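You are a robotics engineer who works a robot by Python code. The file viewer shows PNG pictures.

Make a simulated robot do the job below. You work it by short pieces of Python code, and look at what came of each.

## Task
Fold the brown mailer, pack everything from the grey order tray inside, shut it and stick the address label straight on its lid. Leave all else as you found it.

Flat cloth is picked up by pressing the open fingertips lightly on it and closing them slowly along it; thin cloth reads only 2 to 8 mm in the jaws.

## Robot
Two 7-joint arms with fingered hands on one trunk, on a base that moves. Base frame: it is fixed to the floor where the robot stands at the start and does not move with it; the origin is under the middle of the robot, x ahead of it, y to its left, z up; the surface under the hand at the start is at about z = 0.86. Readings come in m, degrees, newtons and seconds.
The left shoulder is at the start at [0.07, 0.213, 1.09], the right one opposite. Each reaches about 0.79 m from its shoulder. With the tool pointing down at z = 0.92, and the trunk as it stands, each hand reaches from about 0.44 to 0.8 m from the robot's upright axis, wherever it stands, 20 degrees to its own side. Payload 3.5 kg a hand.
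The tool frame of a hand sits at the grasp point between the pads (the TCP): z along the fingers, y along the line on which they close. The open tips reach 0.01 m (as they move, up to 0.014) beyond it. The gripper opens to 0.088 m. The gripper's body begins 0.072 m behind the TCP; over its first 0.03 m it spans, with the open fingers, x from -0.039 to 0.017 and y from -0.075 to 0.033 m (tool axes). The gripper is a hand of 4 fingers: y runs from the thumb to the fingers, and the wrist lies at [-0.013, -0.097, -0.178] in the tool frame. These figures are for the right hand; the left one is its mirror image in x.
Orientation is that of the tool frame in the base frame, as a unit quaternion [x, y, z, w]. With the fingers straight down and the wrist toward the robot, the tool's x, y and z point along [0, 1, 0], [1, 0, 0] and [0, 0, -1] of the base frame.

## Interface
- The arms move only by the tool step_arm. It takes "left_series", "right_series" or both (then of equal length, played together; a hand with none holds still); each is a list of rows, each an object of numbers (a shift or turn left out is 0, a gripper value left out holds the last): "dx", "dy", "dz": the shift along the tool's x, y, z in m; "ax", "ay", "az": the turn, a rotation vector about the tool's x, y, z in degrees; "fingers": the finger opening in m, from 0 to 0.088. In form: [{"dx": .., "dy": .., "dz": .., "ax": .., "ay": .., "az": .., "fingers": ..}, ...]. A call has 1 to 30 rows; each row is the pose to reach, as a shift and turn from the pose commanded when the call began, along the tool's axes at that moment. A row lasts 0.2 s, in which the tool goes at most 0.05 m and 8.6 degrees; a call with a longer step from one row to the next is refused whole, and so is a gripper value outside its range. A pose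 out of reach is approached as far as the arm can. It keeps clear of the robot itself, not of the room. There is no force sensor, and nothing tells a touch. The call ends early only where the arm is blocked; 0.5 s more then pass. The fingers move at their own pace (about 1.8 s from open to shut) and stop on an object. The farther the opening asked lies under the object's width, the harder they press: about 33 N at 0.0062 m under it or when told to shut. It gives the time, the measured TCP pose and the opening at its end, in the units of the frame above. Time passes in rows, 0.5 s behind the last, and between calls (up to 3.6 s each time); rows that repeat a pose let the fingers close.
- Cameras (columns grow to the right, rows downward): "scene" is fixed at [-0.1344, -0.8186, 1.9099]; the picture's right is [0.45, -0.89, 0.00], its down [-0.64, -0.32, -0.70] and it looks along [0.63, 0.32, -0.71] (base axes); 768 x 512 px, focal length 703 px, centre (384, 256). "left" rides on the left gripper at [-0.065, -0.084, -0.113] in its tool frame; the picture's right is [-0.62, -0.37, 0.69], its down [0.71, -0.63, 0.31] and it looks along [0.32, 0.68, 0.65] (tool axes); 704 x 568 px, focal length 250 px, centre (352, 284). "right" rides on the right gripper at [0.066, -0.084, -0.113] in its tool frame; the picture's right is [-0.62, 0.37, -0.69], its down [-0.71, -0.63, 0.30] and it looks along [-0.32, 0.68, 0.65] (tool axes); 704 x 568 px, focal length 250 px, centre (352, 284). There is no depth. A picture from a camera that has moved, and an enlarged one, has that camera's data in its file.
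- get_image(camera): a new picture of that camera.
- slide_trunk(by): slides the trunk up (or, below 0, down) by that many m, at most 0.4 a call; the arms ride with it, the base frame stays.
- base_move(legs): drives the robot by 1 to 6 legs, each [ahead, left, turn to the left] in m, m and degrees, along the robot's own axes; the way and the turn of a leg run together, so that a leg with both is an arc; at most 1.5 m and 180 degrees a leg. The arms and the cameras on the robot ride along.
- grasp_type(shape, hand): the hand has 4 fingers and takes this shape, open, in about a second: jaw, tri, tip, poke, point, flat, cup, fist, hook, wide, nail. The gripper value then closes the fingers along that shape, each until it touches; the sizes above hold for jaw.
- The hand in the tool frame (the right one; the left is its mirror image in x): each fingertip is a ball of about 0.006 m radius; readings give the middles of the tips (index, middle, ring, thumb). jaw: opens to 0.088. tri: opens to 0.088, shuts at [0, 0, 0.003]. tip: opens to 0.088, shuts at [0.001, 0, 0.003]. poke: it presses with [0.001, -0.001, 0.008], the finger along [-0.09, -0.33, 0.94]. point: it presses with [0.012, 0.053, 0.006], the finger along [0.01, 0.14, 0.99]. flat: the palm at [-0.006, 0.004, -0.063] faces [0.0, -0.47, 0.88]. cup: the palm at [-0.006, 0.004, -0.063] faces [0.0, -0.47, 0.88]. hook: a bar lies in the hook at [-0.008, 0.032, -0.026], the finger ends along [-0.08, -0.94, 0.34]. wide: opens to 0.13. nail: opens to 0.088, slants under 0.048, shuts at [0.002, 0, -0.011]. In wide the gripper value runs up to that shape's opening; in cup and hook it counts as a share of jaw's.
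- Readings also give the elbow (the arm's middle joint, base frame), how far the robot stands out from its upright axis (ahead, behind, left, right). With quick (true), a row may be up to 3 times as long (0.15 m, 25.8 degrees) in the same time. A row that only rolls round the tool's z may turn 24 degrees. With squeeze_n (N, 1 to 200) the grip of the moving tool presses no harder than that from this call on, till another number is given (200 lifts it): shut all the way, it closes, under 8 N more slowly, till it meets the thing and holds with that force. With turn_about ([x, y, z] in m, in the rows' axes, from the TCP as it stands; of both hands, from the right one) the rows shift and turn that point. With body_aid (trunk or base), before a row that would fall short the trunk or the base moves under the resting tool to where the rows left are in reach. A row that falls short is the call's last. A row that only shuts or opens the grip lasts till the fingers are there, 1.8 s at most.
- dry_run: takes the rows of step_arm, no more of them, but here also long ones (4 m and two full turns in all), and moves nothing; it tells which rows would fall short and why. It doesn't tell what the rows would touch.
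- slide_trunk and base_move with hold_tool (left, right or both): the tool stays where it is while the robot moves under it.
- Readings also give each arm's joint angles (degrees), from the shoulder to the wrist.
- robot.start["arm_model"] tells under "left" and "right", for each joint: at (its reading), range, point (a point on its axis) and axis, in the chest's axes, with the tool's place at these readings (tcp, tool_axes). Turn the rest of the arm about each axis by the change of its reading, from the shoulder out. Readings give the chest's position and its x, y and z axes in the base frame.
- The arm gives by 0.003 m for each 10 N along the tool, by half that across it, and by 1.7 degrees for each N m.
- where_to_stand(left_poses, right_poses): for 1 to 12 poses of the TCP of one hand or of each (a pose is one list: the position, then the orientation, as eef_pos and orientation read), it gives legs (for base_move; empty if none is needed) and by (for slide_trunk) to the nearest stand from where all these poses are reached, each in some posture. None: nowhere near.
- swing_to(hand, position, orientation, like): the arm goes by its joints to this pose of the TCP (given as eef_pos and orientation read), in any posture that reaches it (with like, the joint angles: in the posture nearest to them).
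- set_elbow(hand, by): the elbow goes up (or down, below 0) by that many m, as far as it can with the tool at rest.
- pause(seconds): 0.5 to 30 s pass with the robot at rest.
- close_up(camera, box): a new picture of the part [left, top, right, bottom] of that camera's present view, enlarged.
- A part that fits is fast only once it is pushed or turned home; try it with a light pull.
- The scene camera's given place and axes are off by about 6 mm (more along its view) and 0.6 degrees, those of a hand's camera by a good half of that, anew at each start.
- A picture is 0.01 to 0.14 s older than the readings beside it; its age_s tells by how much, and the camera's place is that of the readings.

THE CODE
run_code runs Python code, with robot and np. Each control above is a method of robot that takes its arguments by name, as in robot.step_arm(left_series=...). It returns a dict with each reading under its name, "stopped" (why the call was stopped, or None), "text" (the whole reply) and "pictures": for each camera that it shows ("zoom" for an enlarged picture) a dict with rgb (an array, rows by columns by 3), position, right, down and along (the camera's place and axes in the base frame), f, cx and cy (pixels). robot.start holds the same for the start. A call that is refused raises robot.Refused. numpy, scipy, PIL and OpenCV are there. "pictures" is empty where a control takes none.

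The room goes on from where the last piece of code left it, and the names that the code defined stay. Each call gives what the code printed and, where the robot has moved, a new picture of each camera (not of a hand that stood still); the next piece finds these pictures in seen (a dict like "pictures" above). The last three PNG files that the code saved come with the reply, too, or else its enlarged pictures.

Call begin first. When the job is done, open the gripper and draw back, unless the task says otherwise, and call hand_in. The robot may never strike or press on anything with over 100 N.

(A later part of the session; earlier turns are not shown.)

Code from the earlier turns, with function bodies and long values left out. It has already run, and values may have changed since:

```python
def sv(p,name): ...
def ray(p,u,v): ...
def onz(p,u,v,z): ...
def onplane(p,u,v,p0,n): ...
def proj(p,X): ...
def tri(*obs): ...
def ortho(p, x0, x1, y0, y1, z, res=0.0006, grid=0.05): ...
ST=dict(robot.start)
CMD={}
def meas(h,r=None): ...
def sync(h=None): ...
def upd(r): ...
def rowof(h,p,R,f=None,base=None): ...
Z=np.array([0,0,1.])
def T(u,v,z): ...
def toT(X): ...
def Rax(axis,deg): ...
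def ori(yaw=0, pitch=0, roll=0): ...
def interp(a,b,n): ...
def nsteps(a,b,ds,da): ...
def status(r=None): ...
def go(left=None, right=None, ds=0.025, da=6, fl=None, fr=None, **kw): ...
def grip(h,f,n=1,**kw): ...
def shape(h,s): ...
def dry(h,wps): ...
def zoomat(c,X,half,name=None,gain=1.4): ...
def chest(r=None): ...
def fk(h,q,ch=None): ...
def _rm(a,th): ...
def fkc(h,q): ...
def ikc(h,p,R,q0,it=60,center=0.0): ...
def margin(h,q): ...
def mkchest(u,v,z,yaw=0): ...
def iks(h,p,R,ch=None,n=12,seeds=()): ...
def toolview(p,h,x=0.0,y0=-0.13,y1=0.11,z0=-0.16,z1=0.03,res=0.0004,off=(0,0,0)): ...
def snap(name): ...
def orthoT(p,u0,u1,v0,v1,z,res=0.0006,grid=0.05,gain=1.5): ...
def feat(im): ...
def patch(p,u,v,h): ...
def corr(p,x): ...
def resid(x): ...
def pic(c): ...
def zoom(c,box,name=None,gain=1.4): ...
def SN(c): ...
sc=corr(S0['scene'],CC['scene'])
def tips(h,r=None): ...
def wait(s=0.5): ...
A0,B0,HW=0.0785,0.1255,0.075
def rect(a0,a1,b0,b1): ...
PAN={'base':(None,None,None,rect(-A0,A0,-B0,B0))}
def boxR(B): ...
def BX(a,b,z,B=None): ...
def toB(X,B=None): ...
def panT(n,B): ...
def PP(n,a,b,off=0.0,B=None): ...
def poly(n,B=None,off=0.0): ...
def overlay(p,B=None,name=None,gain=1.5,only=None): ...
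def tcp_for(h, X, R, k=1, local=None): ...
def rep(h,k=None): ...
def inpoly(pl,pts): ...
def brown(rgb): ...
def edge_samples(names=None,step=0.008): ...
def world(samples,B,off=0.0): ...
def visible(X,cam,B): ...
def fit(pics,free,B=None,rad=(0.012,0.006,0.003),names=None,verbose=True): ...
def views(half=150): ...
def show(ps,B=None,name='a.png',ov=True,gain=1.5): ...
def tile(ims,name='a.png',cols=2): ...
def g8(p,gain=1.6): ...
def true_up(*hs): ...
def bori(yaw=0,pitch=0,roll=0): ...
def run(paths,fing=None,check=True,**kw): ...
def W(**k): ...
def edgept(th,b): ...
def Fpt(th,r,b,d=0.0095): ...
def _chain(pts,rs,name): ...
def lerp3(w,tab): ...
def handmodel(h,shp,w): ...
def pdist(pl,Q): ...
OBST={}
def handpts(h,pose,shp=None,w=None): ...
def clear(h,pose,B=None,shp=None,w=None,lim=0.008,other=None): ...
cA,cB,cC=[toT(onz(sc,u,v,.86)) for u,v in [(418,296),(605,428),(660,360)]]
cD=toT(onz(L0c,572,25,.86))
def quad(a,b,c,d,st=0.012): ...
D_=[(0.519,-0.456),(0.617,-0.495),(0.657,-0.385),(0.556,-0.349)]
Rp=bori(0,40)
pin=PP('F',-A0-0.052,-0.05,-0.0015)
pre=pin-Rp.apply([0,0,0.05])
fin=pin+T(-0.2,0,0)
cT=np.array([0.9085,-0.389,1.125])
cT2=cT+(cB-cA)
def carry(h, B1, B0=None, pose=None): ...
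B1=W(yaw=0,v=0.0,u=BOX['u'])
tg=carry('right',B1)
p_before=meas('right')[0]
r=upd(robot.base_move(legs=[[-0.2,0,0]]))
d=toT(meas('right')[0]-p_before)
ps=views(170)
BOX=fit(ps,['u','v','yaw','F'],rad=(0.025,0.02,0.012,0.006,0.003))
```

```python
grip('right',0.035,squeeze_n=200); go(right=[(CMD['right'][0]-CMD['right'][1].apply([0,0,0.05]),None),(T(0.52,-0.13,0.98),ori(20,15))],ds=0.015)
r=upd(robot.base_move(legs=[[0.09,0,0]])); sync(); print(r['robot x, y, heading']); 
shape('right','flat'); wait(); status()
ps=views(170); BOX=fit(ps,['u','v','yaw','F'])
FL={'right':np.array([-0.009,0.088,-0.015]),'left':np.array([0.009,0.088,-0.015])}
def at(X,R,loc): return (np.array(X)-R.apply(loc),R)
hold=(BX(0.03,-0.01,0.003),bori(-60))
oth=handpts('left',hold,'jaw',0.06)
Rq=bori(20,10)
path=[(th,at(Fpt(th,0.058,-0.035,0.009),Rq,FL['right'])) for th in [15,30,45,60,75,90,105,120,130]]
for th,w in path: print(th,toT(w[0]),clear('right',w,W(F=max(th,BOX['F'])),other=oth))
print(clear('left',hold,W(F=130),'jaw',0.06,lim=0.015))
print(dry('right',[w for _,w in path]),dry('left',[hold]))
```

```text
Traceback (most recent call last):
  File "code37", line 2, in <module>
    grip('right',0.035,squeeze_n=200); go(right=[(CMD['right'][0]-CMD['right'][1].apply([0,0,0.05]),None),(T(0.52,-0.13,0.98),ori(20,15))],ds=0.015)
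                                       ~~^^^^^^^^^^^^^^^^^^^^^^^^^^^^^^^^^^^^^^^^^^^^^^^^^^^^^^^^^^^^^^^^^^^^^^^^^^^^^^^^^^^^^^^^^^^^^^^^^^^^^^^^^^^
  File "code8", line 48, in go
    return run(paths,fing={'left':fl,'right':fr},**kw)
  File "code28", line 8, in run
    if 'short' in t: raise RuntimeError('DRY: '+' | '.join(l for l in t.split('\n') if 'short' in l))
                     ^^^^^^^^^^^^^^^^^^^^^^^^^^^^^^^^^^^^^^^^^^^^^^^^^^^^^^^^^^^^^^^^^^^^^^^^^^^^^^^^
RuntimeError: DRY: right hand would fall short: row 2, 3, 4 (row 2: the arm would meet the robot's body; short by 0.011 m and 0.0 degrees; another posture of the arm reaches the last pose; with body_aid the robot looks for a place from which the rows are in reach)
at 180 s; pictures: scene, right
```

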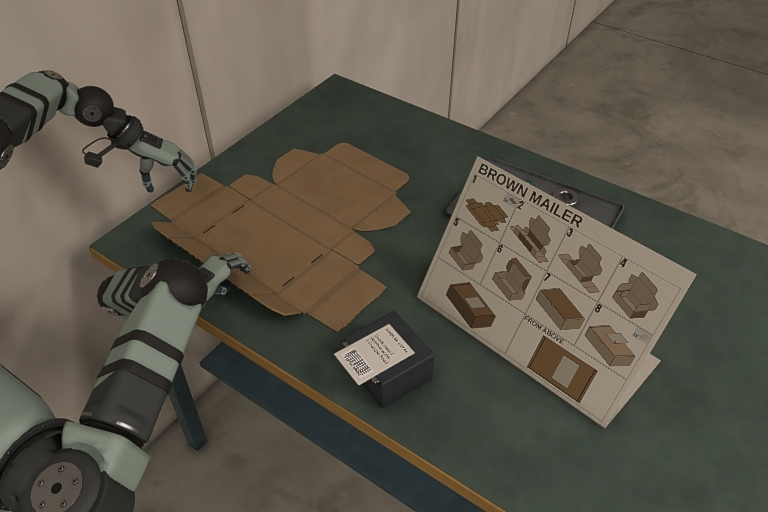

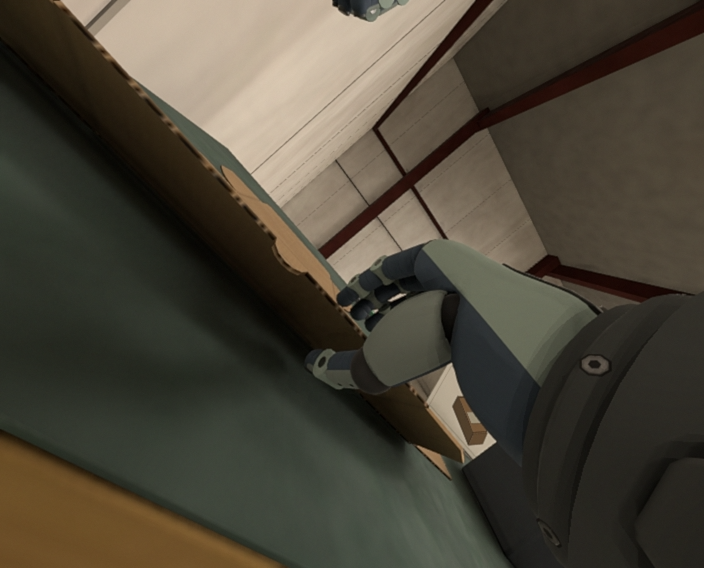

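```python
status()
p0,R0_=CMD['right']
for nm,wps in dict(a=[(p0+T(-0.025,0,0.025),R0_*Rax([1,0,0],10)),(p0+T(-0.04,-0.02,0.07),ori(10,15))],
                   b=[(p0+T(-0.02,-0.02,0.025),ori(10,35)),(p0+T(-0.04,-0.05,0.07),ori(20,15))]).items():
    print(nm,dry('right',wps),[clear('right',w,W(F=43),lim=0.003) for w in wps])
r=upd(robot.slide_trunk(by=0.08,hold_tool='both')); sync(); status(); print(r['stopped'],r['chest position'])
print(dry('right',[(p0-R0_.apply([0,0,0.05]),R0_),(T(0.52,-0.13,0.98),ori(20,15))]))
```

```text
L T [0.5958 0.0976 1.0314] err [ 0.3  0.  -0.2] deg 0.1 w 0.0615 q [133.0, -0.8, -35.8, 71.5, -70.3, -22.1, -16.8] elb [0.31 0.1  1.3 ]
R T [ 0.5717 -0.0622  0.8969] err [-0.3  0.  -0.4] deg 0.3 w 0.0336 q [103.4, -18.5, 53.4, 88.7, 84.5, 58.1, 35.2] elb [ 0.34 -0.22  1.16]
a every row is in reach [{}, {}]
b every row is in reach [{}, {}]
L T [0.5963 0.0985 1.0294] err [0. 0. 0.] deg 0.0 w 0.0615 q [125.4, -2.4, -36.1, 76.7, -66.4, -13.1, -24.8] elb [0.33 0.1  1.35]
R T [ 0.5726 -0.061   0.8967] err [0. 0. 0.] deg 0.0 w 0.0336 q [91.8, -22.1, 44.4, 78.5, 76.9, 63.3, 32.8] elb [ 0.34 -0.21  1.18]
None [-0.0065, -0.1187, 1.1944]
every row is in reach
at 181 s; pictures: scene
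```

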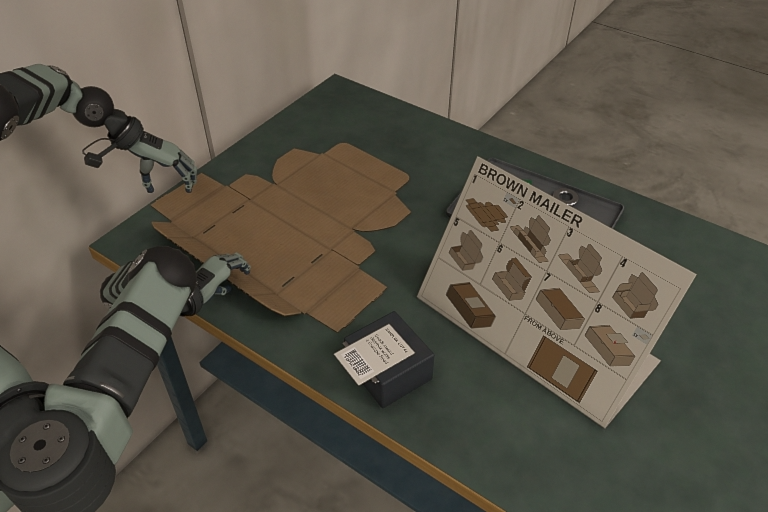

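```python
go(right=[(p0-R0_.apply([0,0,0.05]),R0_),(T(0.52,-0.13,0.98),ori(20,15))],ds=0.015); status()
r=upd(robot.set_elbow(hand='right',by=-0.08)); status()
r=upd(robot.base_move(legs=[[0.09,0,0]])); sync(); print(r['robot x, y, heading']); 
shape('right','flat'); wait(); status()
ps=views(170); BOX=fit(ps,['u','v','yaw','F'])
FL={'right':np.array([-0.009,0.088,-0.015]),'left':np.array([0.009,0.088,-0.015])}
def at(X,R,loc): return (np.array(X)-R.apply(loc),R)
hold=(BX(0.03,-0.01,0.003),bori(-60))
oth=handpts('left',hold,'jaw',0.06)
Rq=bori(25,10)
path=[(th,at(Fpt(th,0.058,-0.035,0.009),Rq,FL['right'])) for th in [15,30,45,60,75,90,105,120,130]]
for th,w in path: print(th,toT(w[0]),clear('right',w,W(F=max(th,BOX['F'])),other=oth))
print(clear('left',hold,W(F=130),'jaw',0.06,lim=0.015))
print(dry('right',[w for _,w in path]),dry('left',[hold]))
```

```text
L T [0.5947 0.0972 1.0297] err [-1.6 -1.3  0.2] deg 0.1 w 0.0615 q [125.3, -2.3, -36.1, 76.7, -66.4, -13.0, -24.8] elb [0.33 0.1  1.35]
R T [ 0.518  -0.1292  0.98  ] err [-2.   0.8  0. ] deg 0.5 w 0.0334 q [87.9, 26.9, 92.2, 115.4, 66.2, 48.5, -33.9] elb [ 0.35 -0.44  1.18]
L T [0.5948 0.0973 1.0298] err [-1.5 -1.2  0.3] deg 0.1 w 0.0615 q [125.0, -2.3, -36.1, 76.8, -66.3, -12.7, -25.1] elb [0.33 0.1  1.35]
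R T [ 0.5184 -0.1287  0.9798] err [-1.7  1.2 -0.2] deg 0.5 w 0.0334 q [68.2, 24.1, 116.4, 113.5, 79.5, 56.9, -44.4] elb [ 0.34 -0.43  1.11]
[0.0833, -0.1332, -8.7]
L T [0.6865 0.0988 1.0299] err [-3.3  0.9  0.9] deg 0.2 w 0.0615 q [124.9, -2.3, -36.1, 76.7, -66.3, -12.7, -25.1] elb [0.43 0.1  1.35]
R T [ 0.6122 -0.1297  0.9792] err [-1.8  0.7  0.5] deg 0.2 w 0.0 q [68.1, 24.4, 116.3, 113.6, 78.8, 56.8, -44.6] elb [ 0.43 -0.43  1.11]
{'u': 0.696, 'v': -0.02, 'yaw': -4.0, 'F': 36.1} n 950 med mm 0.72
15 [ 0.4756 -0.0671  0.8392] {'ringtip-table': 5, 'midtip-table': 3, 'idxtip-table': 3}
30 [ 0.4796 -0.0673  0.854 ] {'ringtip-F': 5, 'midtip-F': 6, 'mid-F': 7, 'ring-F': 4}
45 [ 0.4872 -0.0679  0.8672] {'ringtip-F': -1, 'midtip-F': 0, 'mid-F': 3, 'ring-F': 1}
60 [ 0.4979 -0.0686  0.878 ] {'ringtip-F': -1, 'midtip-F': 0, 'mid-F': 7, 'ring-F': 5}
75 [ 0.5111 -0.0696  0.8857] {'ringtip-F': -1, 'midtip-F': 0}
90 [ 0.5258 -0.0706  0.8896] {'ringtip-F': 0, 'midtip-F': 0}
105 [ 0.5411 -0.0717  0.8897] {'ringtip-F': 0, 'midtip-F': 0}
120 [ 0.5558 -0.0727  0.8857] {'ringtip-F': 0, 'midtip-F': 0}
130 [ 0.5648 -0.0733  0.881 ] {'ringtip-F': 1, 'midtip-F': 0}
{'thumbtip-base': -5, 'midtip-base': -6, 'ring-base': 9, 'thumb-base': 12, 'ringtip-base': -3, 'mid-base': 6, 'idxtip-base': -6, 'idx-base': 7, 'ringtip-B': 5, 'ring-B': 10, 'thumbtip-table': -2, 'midtip-table': -3, 'ring-table': 12, 'ringtip-table': 0, 'mid-table': 9, 'idxtip-table': -3, 'idx-table': 10}
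every row is in reach every row is in reach
at 189 s; pictures: scene, right, left, 322_zoom.png
```

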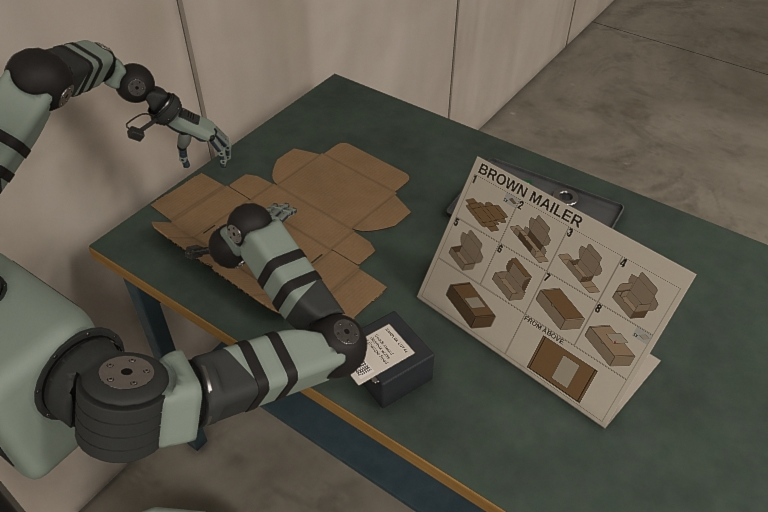

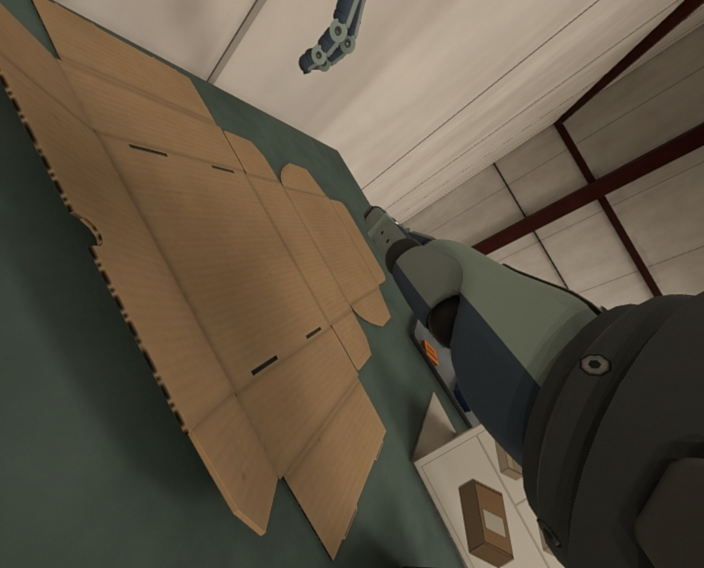

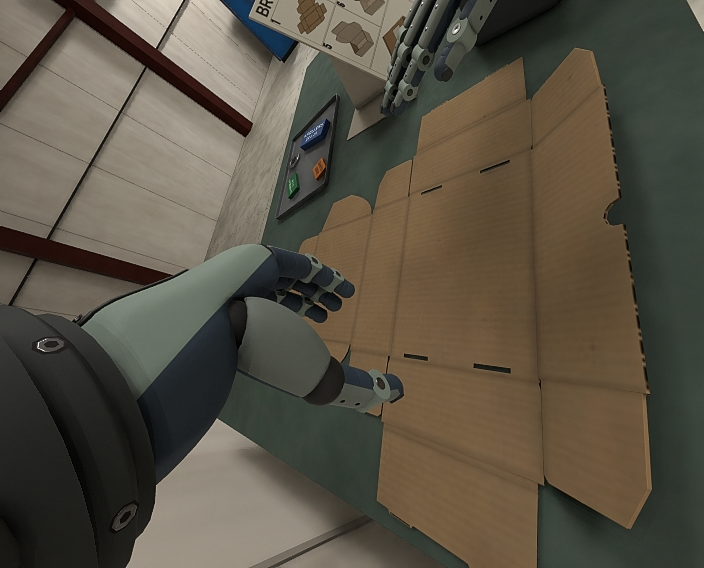

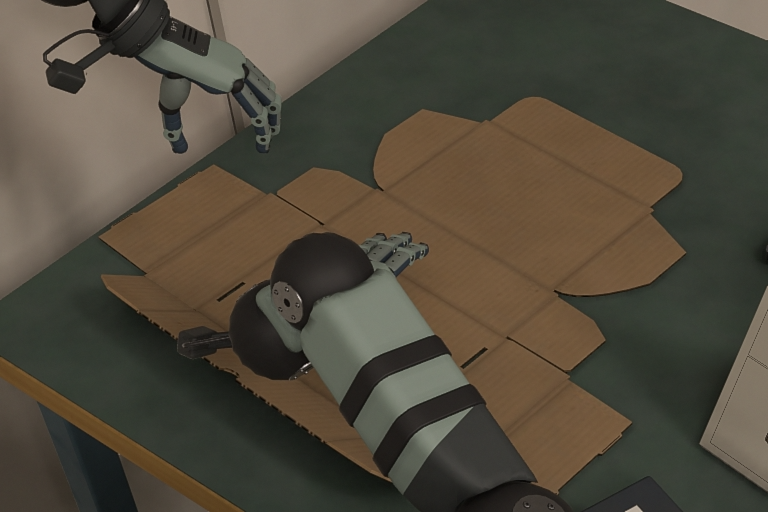

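```python
r=upd(robot.set_elbow(hand='right',by=0.07))
def press(h,pose,depth=0.008,hover=0.02,z_contact=0.0095):
    # pose: TCP over the board with z = board top; goes to hover, trues up, then presses
    p,R=pose
    go(**{h:(p+Z*(z_contact+hover),R)}); true_up(h)
    go(**{h:(p+Z*(z_contact-depth),R)},ds=0.006); wait(); rep(h)
pre=at(BX(-0.175,-0.045,0.018),Rq,FL['right'])
go(right=[(pre[0]+Z*0.09,Rq),pre],left=[(BX(0.03,-0.01,0.12),bori(-60)),(BX(0.03,-0.01,0.04),bori(-60))]); true_up('right'); status()
press('left',(BX(0.03,-0.01,0),bori(-60)),0.011)
print(toB(T(*tips('right')[1])))
go(right=[at(Fpt(th,0.058,-0.035,0.009),Rq,FL['right']) for th in range(20,91,10)],ds=0.008); wait(); status()
ps=views(150); BOX['F']=90; BOX=fit(ps,['u','v','yaw','F']); show(ps); print(toB(T(*tips('right')[1])),ST['right_fingertips'])
```

```text
Traceback (most recent call last):
  File "code40", line 9, in <module>
    go(right=[(pre[0]+Z*0.09,Rq),pre],left=[(BX(0.03,-0.01,0.12),bori(-60)),(BX(0.03,-0.01,0.04),bori(-60))]); true_up('right'); status()
    ~~^^^^^^^^^^^^^^^^^^^^^^^^^^^^^^^^^^^^^^^^^^^^^^^^^^^^^^^^^^^^^^^^^^^^^^^^^^^^^^^^^^^^^^^^^^^^^^^^^^^^^^^
  File "code8", line 48, in go
    return run(paths,fing={'left':fl,'right':fr},**kw)
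  File "code28", line 8, in run
    if 'short' in t: raise RuntimeError('DRY: '+' | '.join(l for l in t.split('\n') if 'short' in l))
                     ^^^^^^^^^^^^^^^^^^^^^^^^^^^^^^^^^^^^^^^^^^^^^^^^^^^^^^^^^^^^^^^^^^^^^^^^^^^^^^^^
RuntimeError: DRY: right hand would fall short: row 10, 11, 12 (row 10: the arm would meet the robot's body; short by 0.021 m and 0.0 degrees; another posture of the arm reaches the last pose; with body_aid the robot looks for a place from which the rows are in reach)
at 191 s; pictures: scene, right
```

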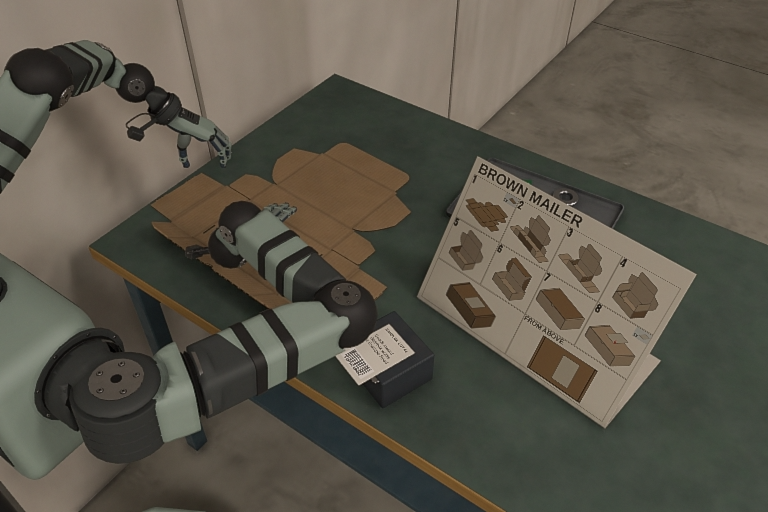

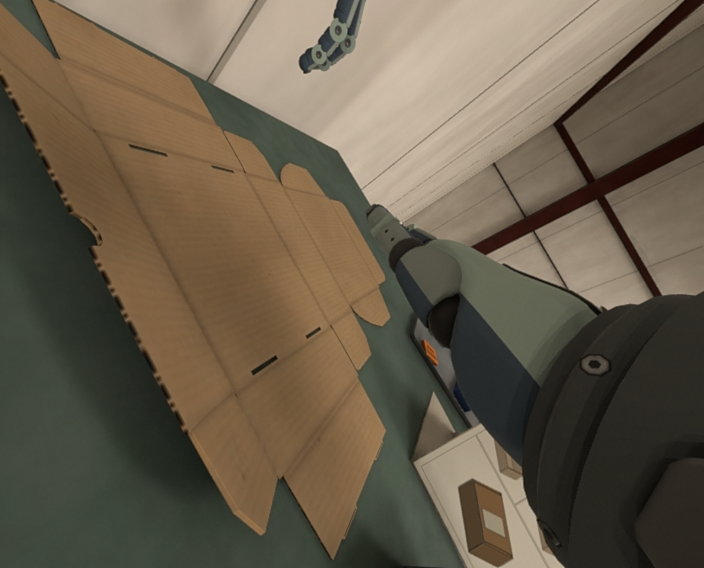

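```python
for yw,pt,a in [(35,10,-0.165),(40,5,-0.165),(30,0,-0.165),(45,0,-0.165)]:
    Rq=bori(yw,pt); pre=at(BX(a,-0.045,0.016),Rq,FL['right'])
    wps=[(pre[0]+T(0,-0.01,0.06),Rq),pre]+[at(Fpt(th,0.058,-0.035,0.009),Rq,FL['right']) for th in range(20,131,10)]
    print(yw,pt,dry('right',wps)[:150],clear('right',wps[0]),clear('right',pre),clear('right',wps[4],W(F=40)))
```

```text
35 10 every row is in reach {} {} {'ringtip-F': -4, 'midtip-F': 0, 'mid-F': 1, 'ring-F': -4}
40 5 every row is in reach {} {} {'ringtip-F': -6, 'midtip-F': 0, 'mid-F': -1, 'ring-F': -6}
30 0 every row is in reach {} {} {'ringtip-F': -5, 'midtip-F': 0, 'mid-F': -1, 'ring-F': -6}
45 0 every row is in reach {} {} {'ringtip-F': -6, 'midtip-F': -2, 'mid-F': -3, 'ring-F': -6}
at 191 s; pictures: scene
```

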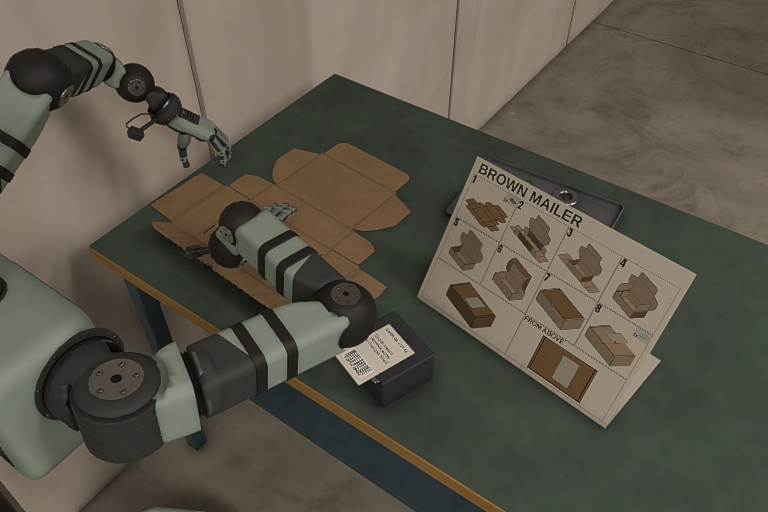

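```python
Rq=bori(33,10); pre=at(BX(-0.167,-0.04,0.016),Rq,FL['right'])
go(right=[(pre[0]+T(0,-0.01,0.07),Rq),pre],left=[(BX(0.03,-0.015,0.12),bori(-60)),(BX(0.03,-0.015,0.04),bori(-60))]); true_up('right'); status()
press('left',(BX(0.03,-0.015,0),bori(-60)),0.011)
print(toB(T(*tips('right')[1])))
go(right=[at(Fpt(th,0.058,-0.025,0.010),Rq,FL['right']) for th in range(20,91,10)],ds=0.008); wait(); status()
ps=views(150); BOX['F']=90; BOX=fit(ps,['u','v','yaw','F']); show(ps); print(toB(T(*tips('right')[1])),ST['right_fingertips'])
```

```text
L T [ 0.7233 -0.0374  0.9062] err [-1.6 -0.3  3.1] deg 0.3 w 0.0615 q [102.1, -8.2, -24.2, 50.6, -56.7, -12.6, -22.4] elb [0.46 0.06 1.23]
R T [ 0.4491 -0.0795  0.8494] err [0.4 1.5 0.4] deg 0.2 w 0.0805 q [95.6, -7.9, 52.2, 125.0, 65.1, 62.8, 14.3] elb [ 0.46 -0.27  1.21]
l cmd [ 0.7248 -0.0371  0.8615] err [ 1.4 -2.  10.9] idx [ 0.7373 -0.0739  0.8701] mid [ 0.7498 -0.0673  0.8692] thumb [ 0.7098 -0.0047  0.8698] w 0.0587
[-0.1671 -0.0383  0.0192]
L T [ 0.7269 -0.0394  0.873 ] err [ 2.  -2.3 11.4] deg 0.7 w 0.0604 q [95.1, -6.1, -22.2, 42.3, -54.4, -14.1, -22.6] elb [0.47 0.07 1.2 ]
R T [ 0.5267 -0.07    0.8887] err [-2.7  1.6 -1. ] deg 0.3 w 0.0805 q [107.1, 1.3, 50.6, 117.6, 37.7, 47.2, -14.1] elb [ 0.46 -0.32  1.27]
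{'u': 0.6951, 'v': -0.0198, 'yaw': -4.0, 'F': 90.3} n 703 med mm 0.72
[-0.089  -0.0233  0.0574] [[0.0104, 0.0806, -0.0207], [-0.0092, 0.0885, -0.0165], [-0.0279, 0.0851, -0.0245], [0.0333, 0.0479, -0.0404]]
at 205 s; pictures: scene, right, left, a.png
```

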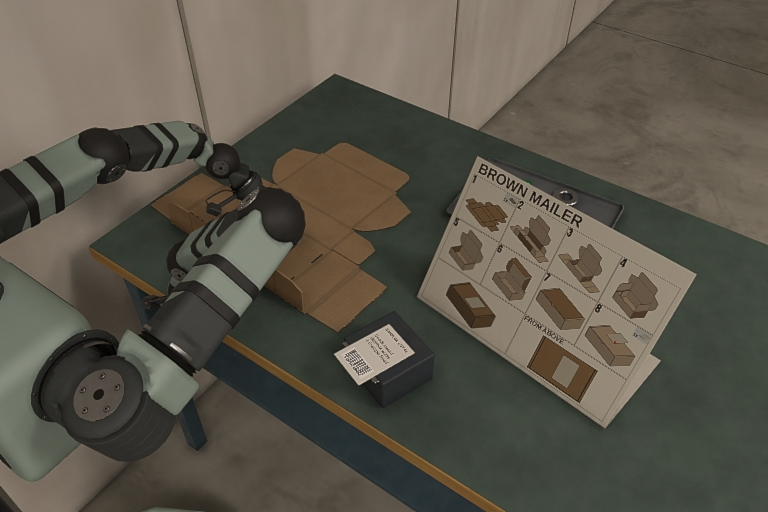

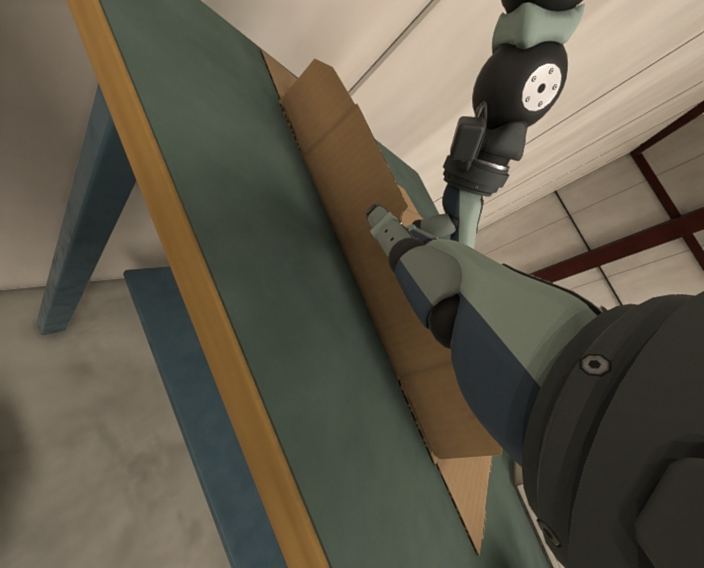

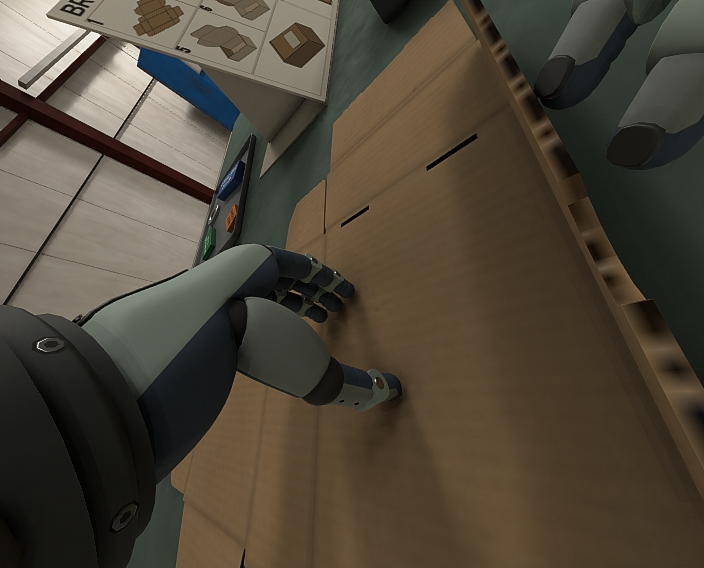

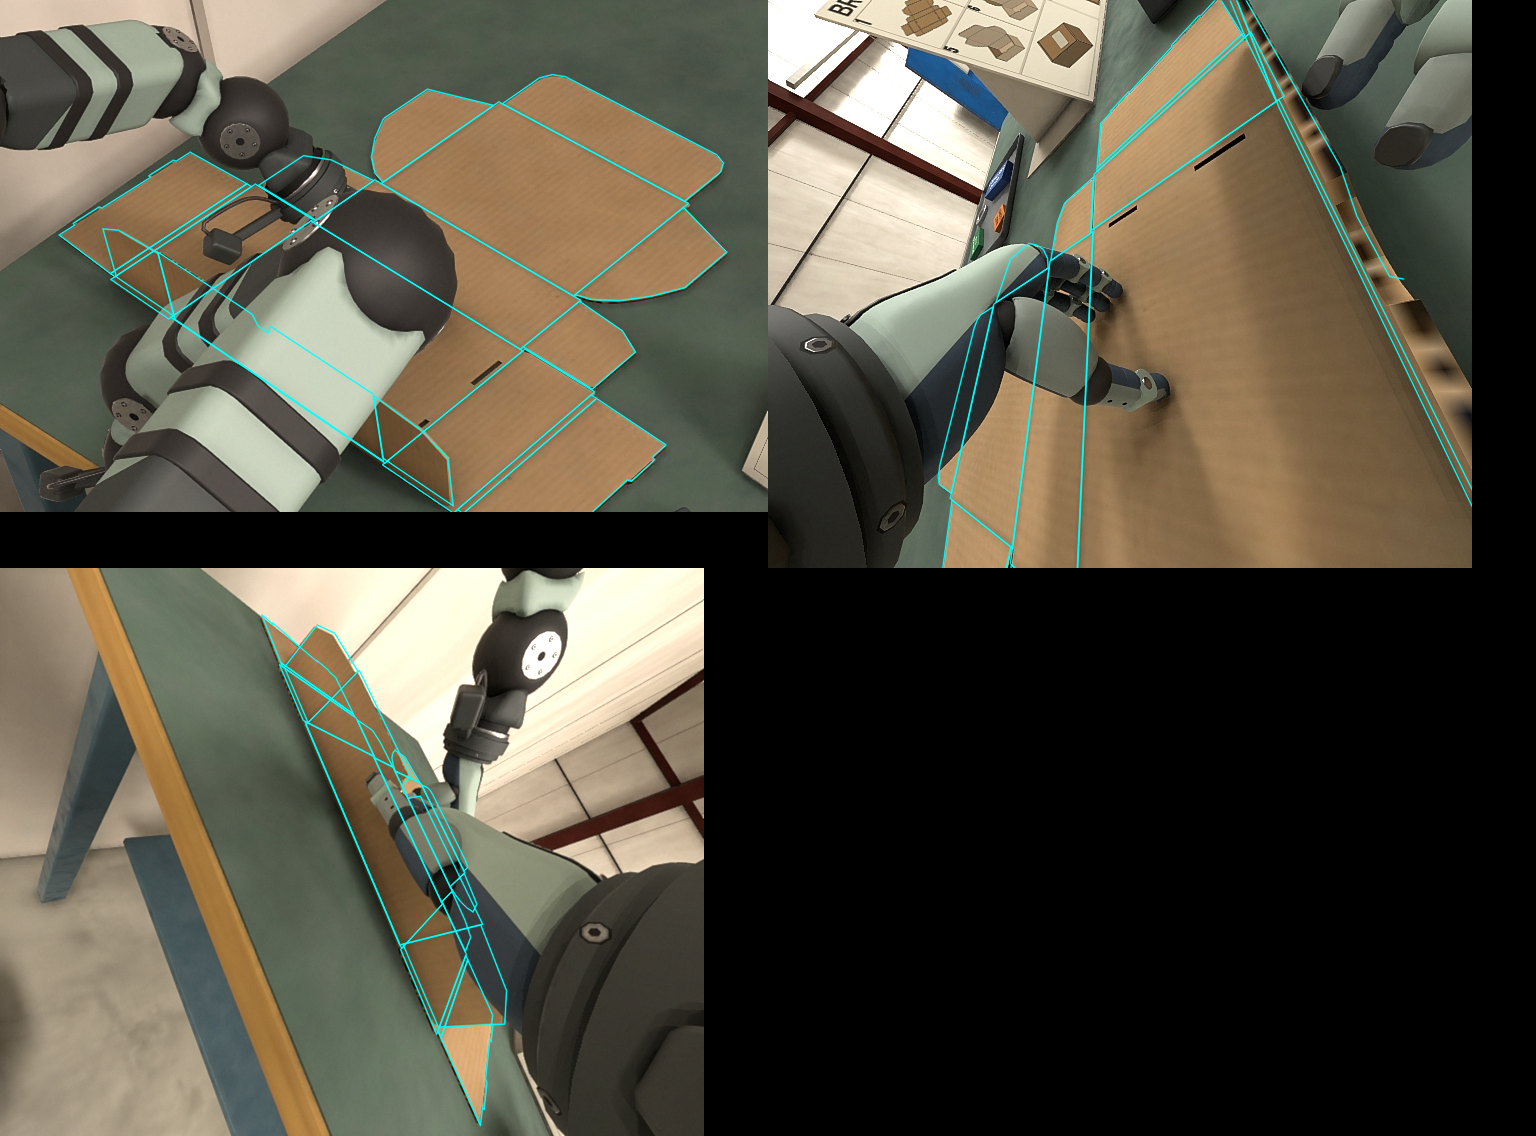

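```python
def Farc(a,b,st=10):
    n=int(np.ceil(abs(b-a)/st)); go(right=[at(Fpt(th,0.058,-0.025,0.010),Rq,FL['right']) for th in np.linspace(a,b,n+1)[1:]],ds=0.008); wait()
def getang(keys,guesses,ps=None,half=150):
    global BOX
    ps=ps or views(half); BOX.update(guesses); BOX=fit(ps,keys,rad=(0.02,0.012,0.006,0.003)); return ps
Farc(90,40); getang(['F'],dict(F=62)); wait(5); getang(['F'],{})
Farc(40,120); getang(['u','v','yaw','F'],dict(F=120))
Farc(120,60); ps=getang(['u','v','yaw','F'],dict(F=88)); wait(5); ps=getang(['F','eFL','eFR'],{}); show(ps)
```

```text
{'F': 56.0} n 677 med mm 0.69
{'F': 56.0} n 672 med mm 0.75
{'u': 0.6947, 'v': -0.0202, 'yaw': -4.0, 'F': 115.9} n 668 med mm 0.67
{'u': 0.6955, 'v': -0.0198, 'yaw': -4.0, 'F': 75.0} n 671 med mm 0.63
{'F': 76.2, 'eFL': -2.3, 'eFR': -1.9} n 656 med mm 0.60
at 226 s; pictures: scene, right, a.png
```

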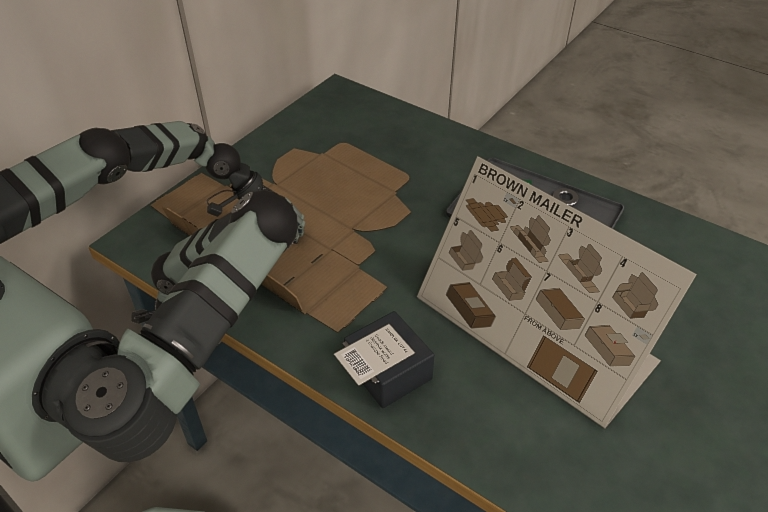

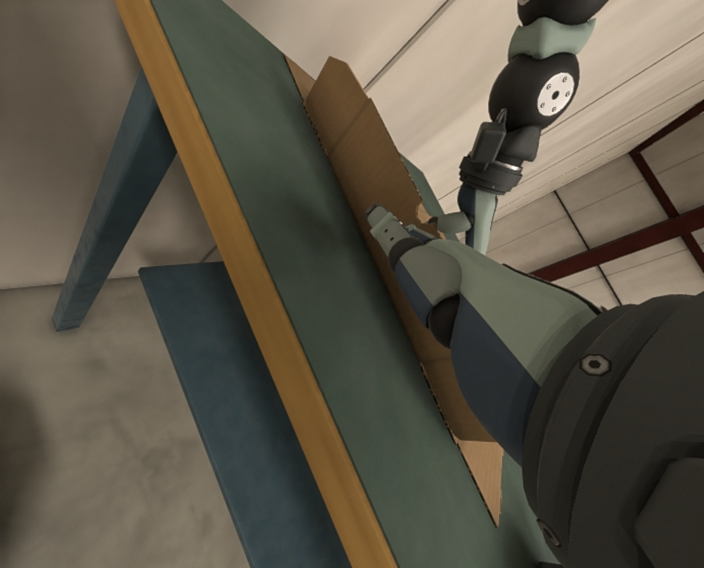

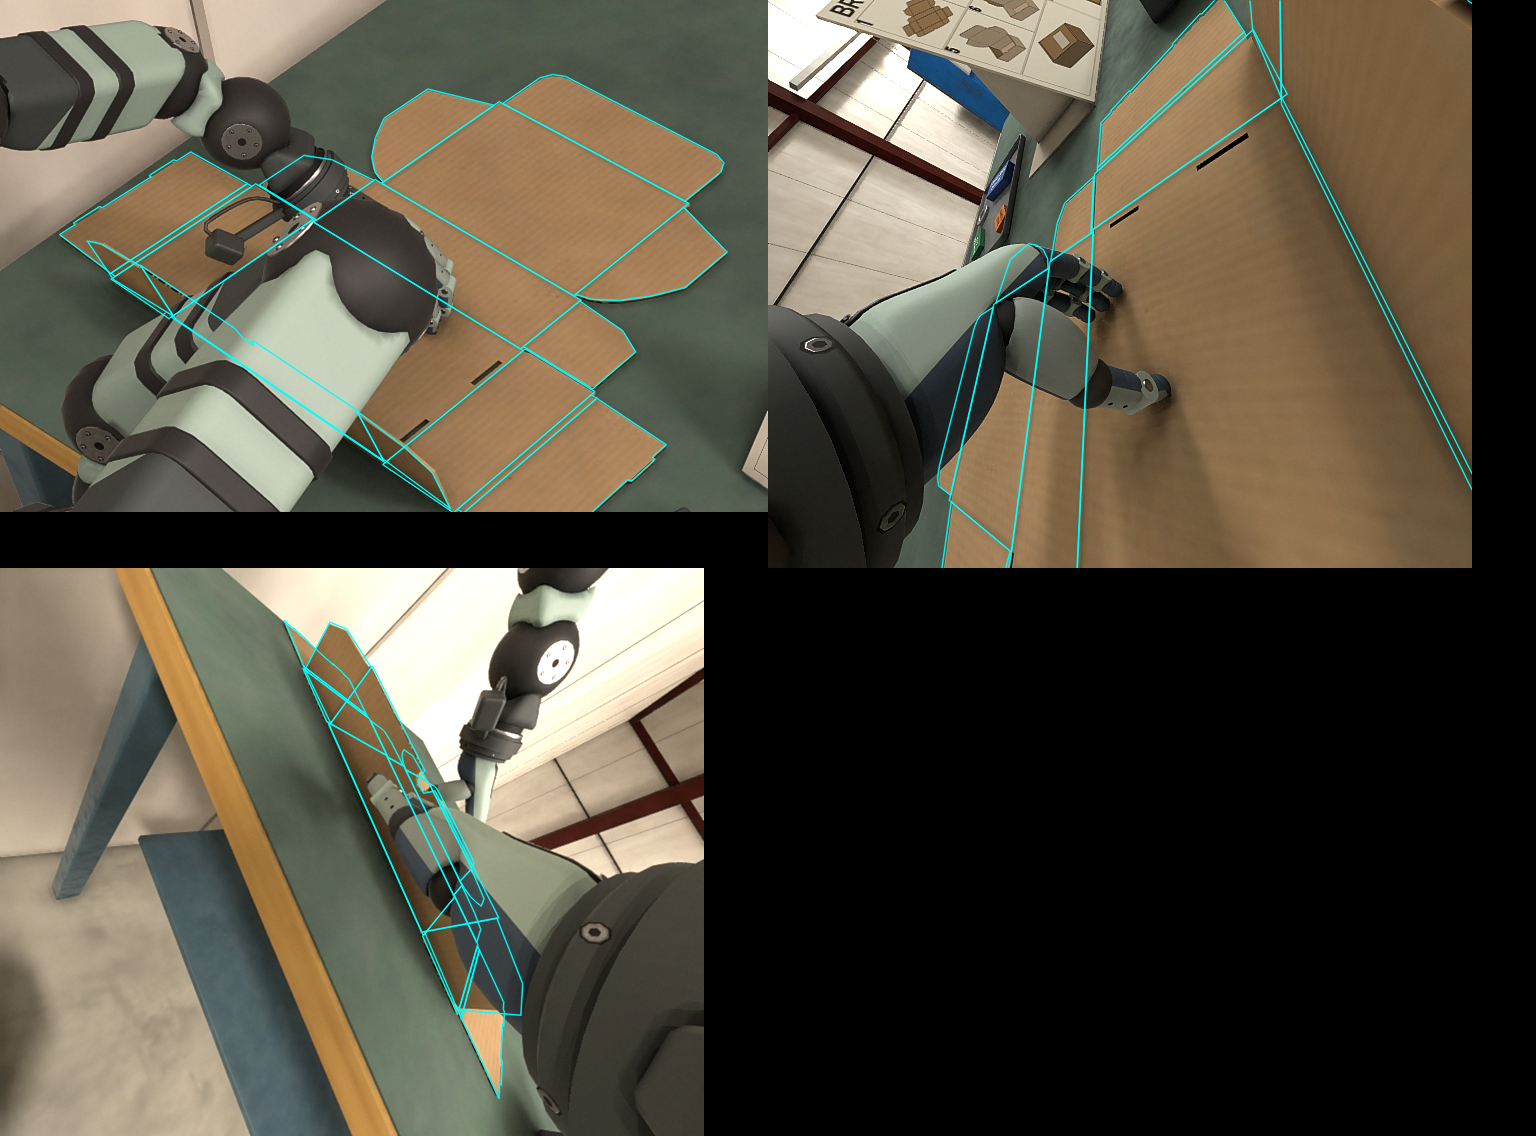

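```python
print(clear('left',CMD['left'],W(F=135),lim=0.012))
print(clear('right',at(Fpt(137,0.058,-0.025,0.010),Rq,FL['right']),W(F=133),other=handpts('left',meas('left')),lim=0.012))
Farc(60,136); getang(['u','v','yaw','F'],dict(F=131))
Farc(136,70); ps=getang(['u','v','yaw','F'],dict(F=88)); show(ps)
```

```text
{'thumbtip-base': -5, 'midtip-base': -6, 'ring-base': 4, 'thumb-base': 8, 'ringtip-base': -6, 'mid-base': 1, 'idxtip-base': -6, 'idx-base': 3, 'ringtip-B': 3, 'ring-B': 6, 'thumbtip-table': -7, 'midtip-table': -8, 'ring-table': 7, 'thumb-table': 11, 'ringtip-table': -5, 'mid-table': 4, 'idxtip-table': -7, 'idx-table': 6}
{'midtip-F': -3, 'ring-F': 9, 'ringtip-F': -4, 'mid-F': 11, 'idxtip-F': 10}
{'u': 0.6943, 'v': -0.0199, 'yaw': -4.0, 'F': 132.3} n 650 med mm 0.73
{'u': 0.6953, 'v': -0.0199, 'yaw': -4.0, 'F': 89.7} n 662 med mm 0.47
at 234 s; pictures: scene, right, a.png
```

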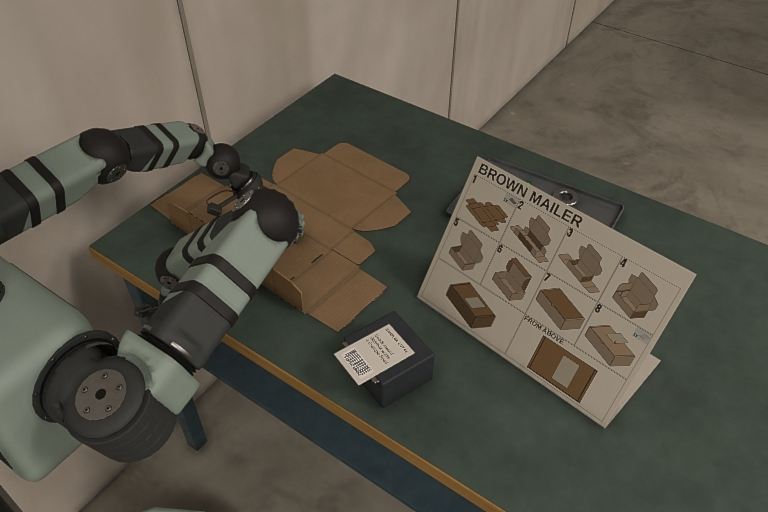

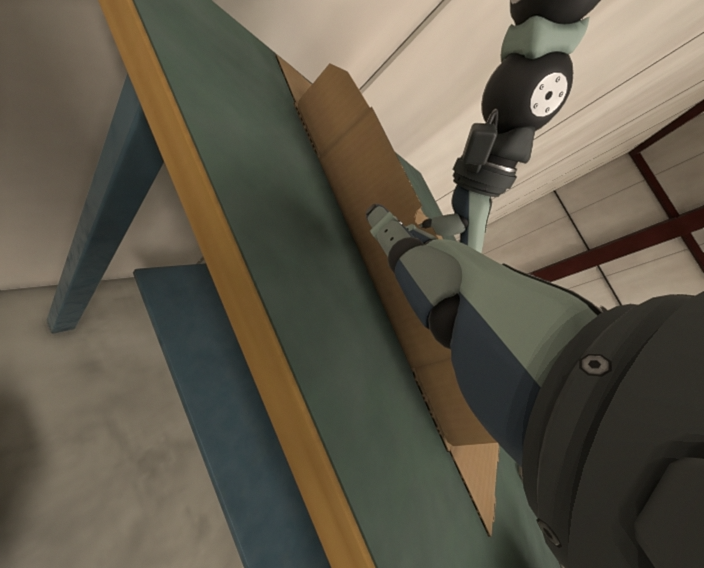

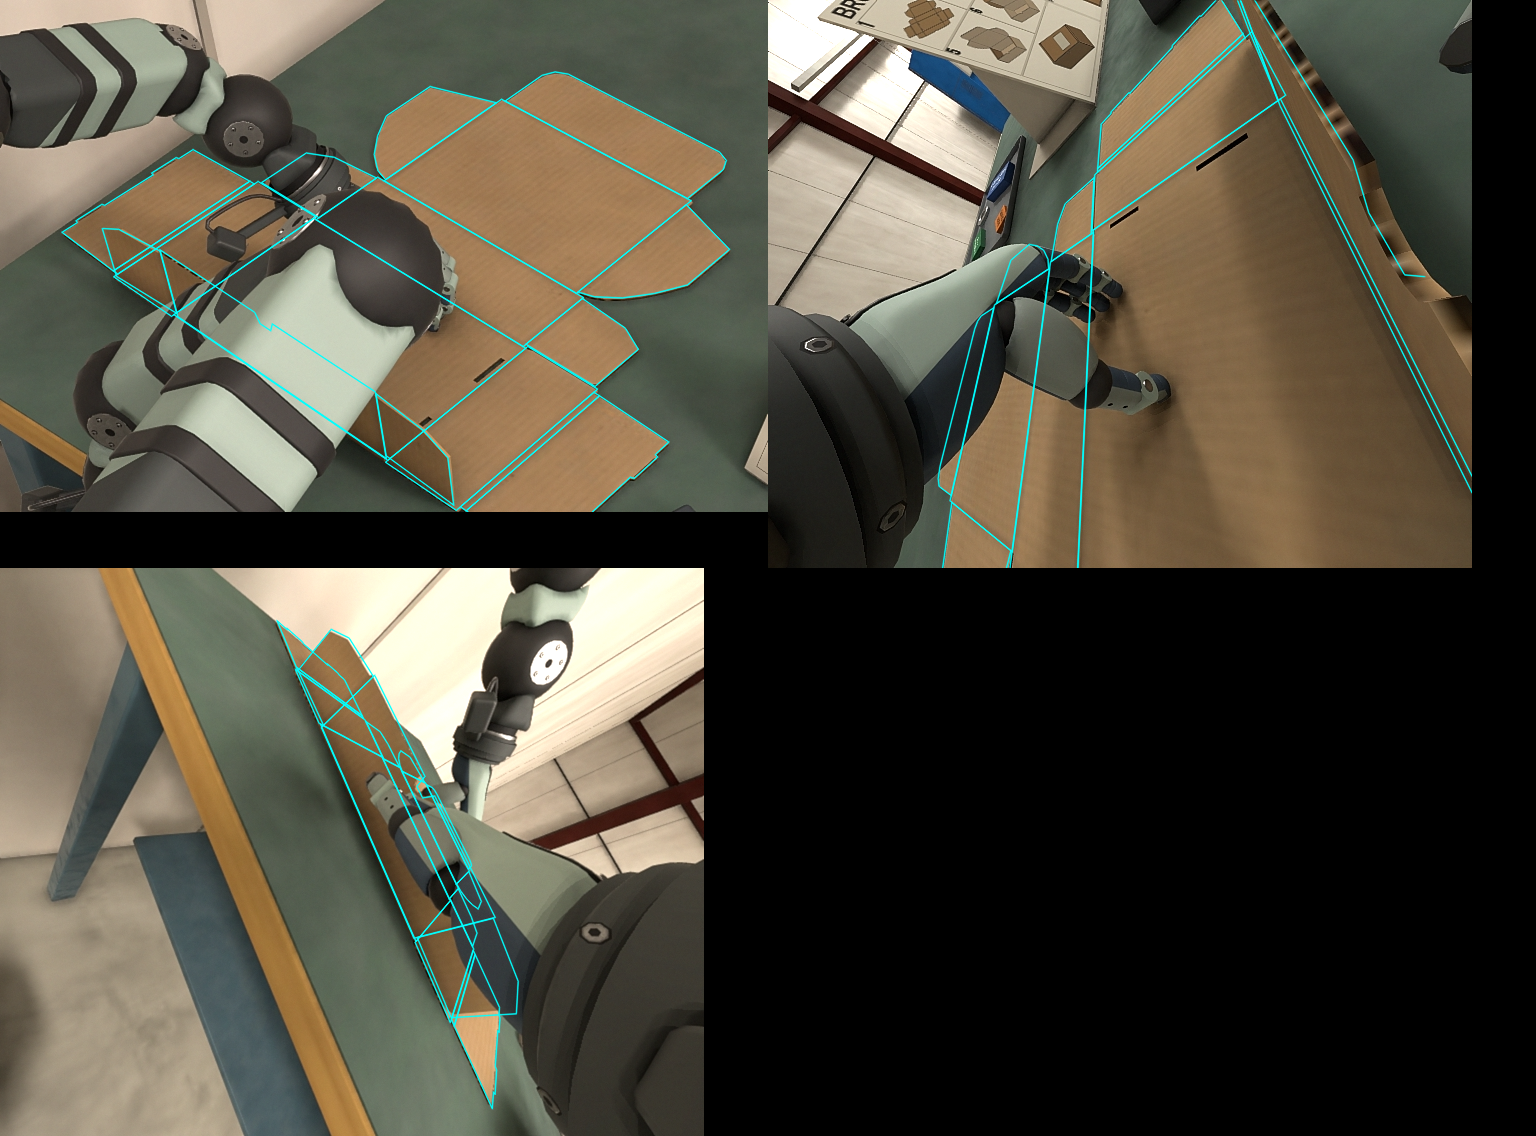

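```python
go(left=[(CMD['left'][0]+Z*0.05,None),(BX(0.04,0.06,0.09),bori(-45))],right=[(CMD['right'][0]+T(-0.01,-0.01,0.05),None),(T(0.55,-0.2,1.0),ori(25,0))],ds=0.02)
shape('left','poke'); shape('right','poke'); wait(); status()
ps=views(170); BOX['eFL']=BOX['eFR']=0; BOX=fit(ps,['u','v','yaw','F'])
PK={h:np.array(ST[h+'_fingertips'][0]) for h in ('left','right')}; print(PK)
PIV=BX(0.041,0.071,0)
def turned(d,B=None,c=None):
    B=dict(B or BOX); c=PIV if c is None else c
    p=c+Rax(Z,d).apply(T(B['u'],B['v'],B['z'])-c); B['u'],B['v']=[float(x) for x in toT(p)[:2]]; B['yaw']+=d; return B
hold=at(PIV+Z*0.004,ori(-45,10),PK['left']); oth=handpts('left',hold)
rot=[]
for d in np.arange(0,-87,-6.143):
    B=turned(d); w=at(BX(0.1545,-0.165,0.002,B),ori(5-d*0.6,15),PK['right']); rot.append(w)
    X=toT(np.concatenate([poly(n,B) for n in PAN])); Xb=np.concatenate([poly(n,B) for n in PAN])
    print(round(d),toT(w[0]).round(3),X.min(0)[:2].round(3),X.max(0)[:2].round(3),[round(float(np.linalg.norm(Xb[:,None]-Y[None],axis=2).min()),3) for Y in OBST.values()],
      {k:v for k,v in clear('right',w,B,other=oth).items() if not k.startswith('idxtip')},{k:v for k,v in clear('left',hold,B).items() if not k.startswith('idxtip')})
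print(dry('right',[(rot[0][0]+Z*0.05,rot[0][1])]+rot),dry('left',[hold]),{k:B[k] for k in ('u','v','yaw')})
```

```text
L T [0.7398 0.0348 0.9525] err [ 0.4 -2.4 -0.5] deg 0.4 w 0.0 q [110.6, -3.5, -26.3, 59.4, -54.6, -11.6, -17.4] elb [0.45 0.09 1.28]
R T [ 0.5501 -0.1983  0.998 ] err [ 0.1  1.7 -2.1] deg 0.3 w 0.0001 q [126.6, 30.4, 55.0, 128.2, 45.6, 18.7, -22.9] elb [ 0.39 -0.47  1.34]
{'u': 0.6958, 'v': -0.0201, 'yaw': -3.9, 'F': 89.8} n 934 med mm 0.74
{'left': array([-0.0021, -0.0001,  0.0032]), 'right': array([ 0.0012, -0.0008,  0.0033])}
0 [ 0.839 -0.196  0.868] [ 0.601 -0.306] [1.079 0.266] [0.064, 0.067] {} {}
-6 [ 0.812 -0.205  0.868] [ 0.567 -0.303] [1.077 0.274] [0.083, 0.071] {} {}
-12 [ 0.785 -0.212  0.868] [ 0.534 -0.298] [1.071 0.281] [0.114, 0.079] {} {}
-18 [ 0.757 -0.215  0.868] [ 0.502 -0.289] [1.061 0.285] [0.121, 0.082] {} {}
-25 [ 0.729 -0.215  0.868] [ 0.473 -0.286] [1.048 0.286] [0.099, 0.084] {} {}
-31 [ 0.701 -0.212  0.868] [ 0.448 -0.294] [1.033 0.285] [0.077, 0.091] {} {}
-37 [ 0.674 -0.206  0.868] [ 0.426 -0.301] [1.014 0.281] [0.069, 0.112] {} {}
-43 [ 0.647 -0.197  0.868] [ 0.407 -0.313] [0.992 0.274] [0.079, 0.108] {} {}
-49 [ 0.622 -0.186  0.868] [ 0.392 -0.322] [0.972 0.265] [0.054, 0.096] {} {}
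-55 [ 0.598 -0.171  0.868] [ 0.381 -0.326] [0.957 0.253] [0.041, 0.091] {} {}
-61 [ 0.575 -0.155  0.868] [ 0.375 -0.326] [0.945 0.239] [0.052, 0.086] {} {}
-68 [ 0.555 -0.135  0.868] [ 0.372 -0.323] [0.95  0.223] [0.085, 0.068] {} {}
-74 [ 0.536 -0.114  0.868] [ 0.374 -0.316] [0.953 0.205] [0.109, 0.063] {} {}
-80 [ 0.52  -0.091  0.868] [ 0.379 -0.304] [0.954 0.184] [0.087, 0.062] {} {}
-86 [ 0.507 -0.067  0.868] [ 0.387 -0.289] [0.954 0.17 ] [0.078, 0.065] {} {}
every row is in reach every row is in reach {'u': 0.6704660812676195, 'v': 0.08886540379098441, 'yaw': np.float64(-89.91909808904909)}
at 241 s; pictures: scene, right, left, 403_zoom.png
```

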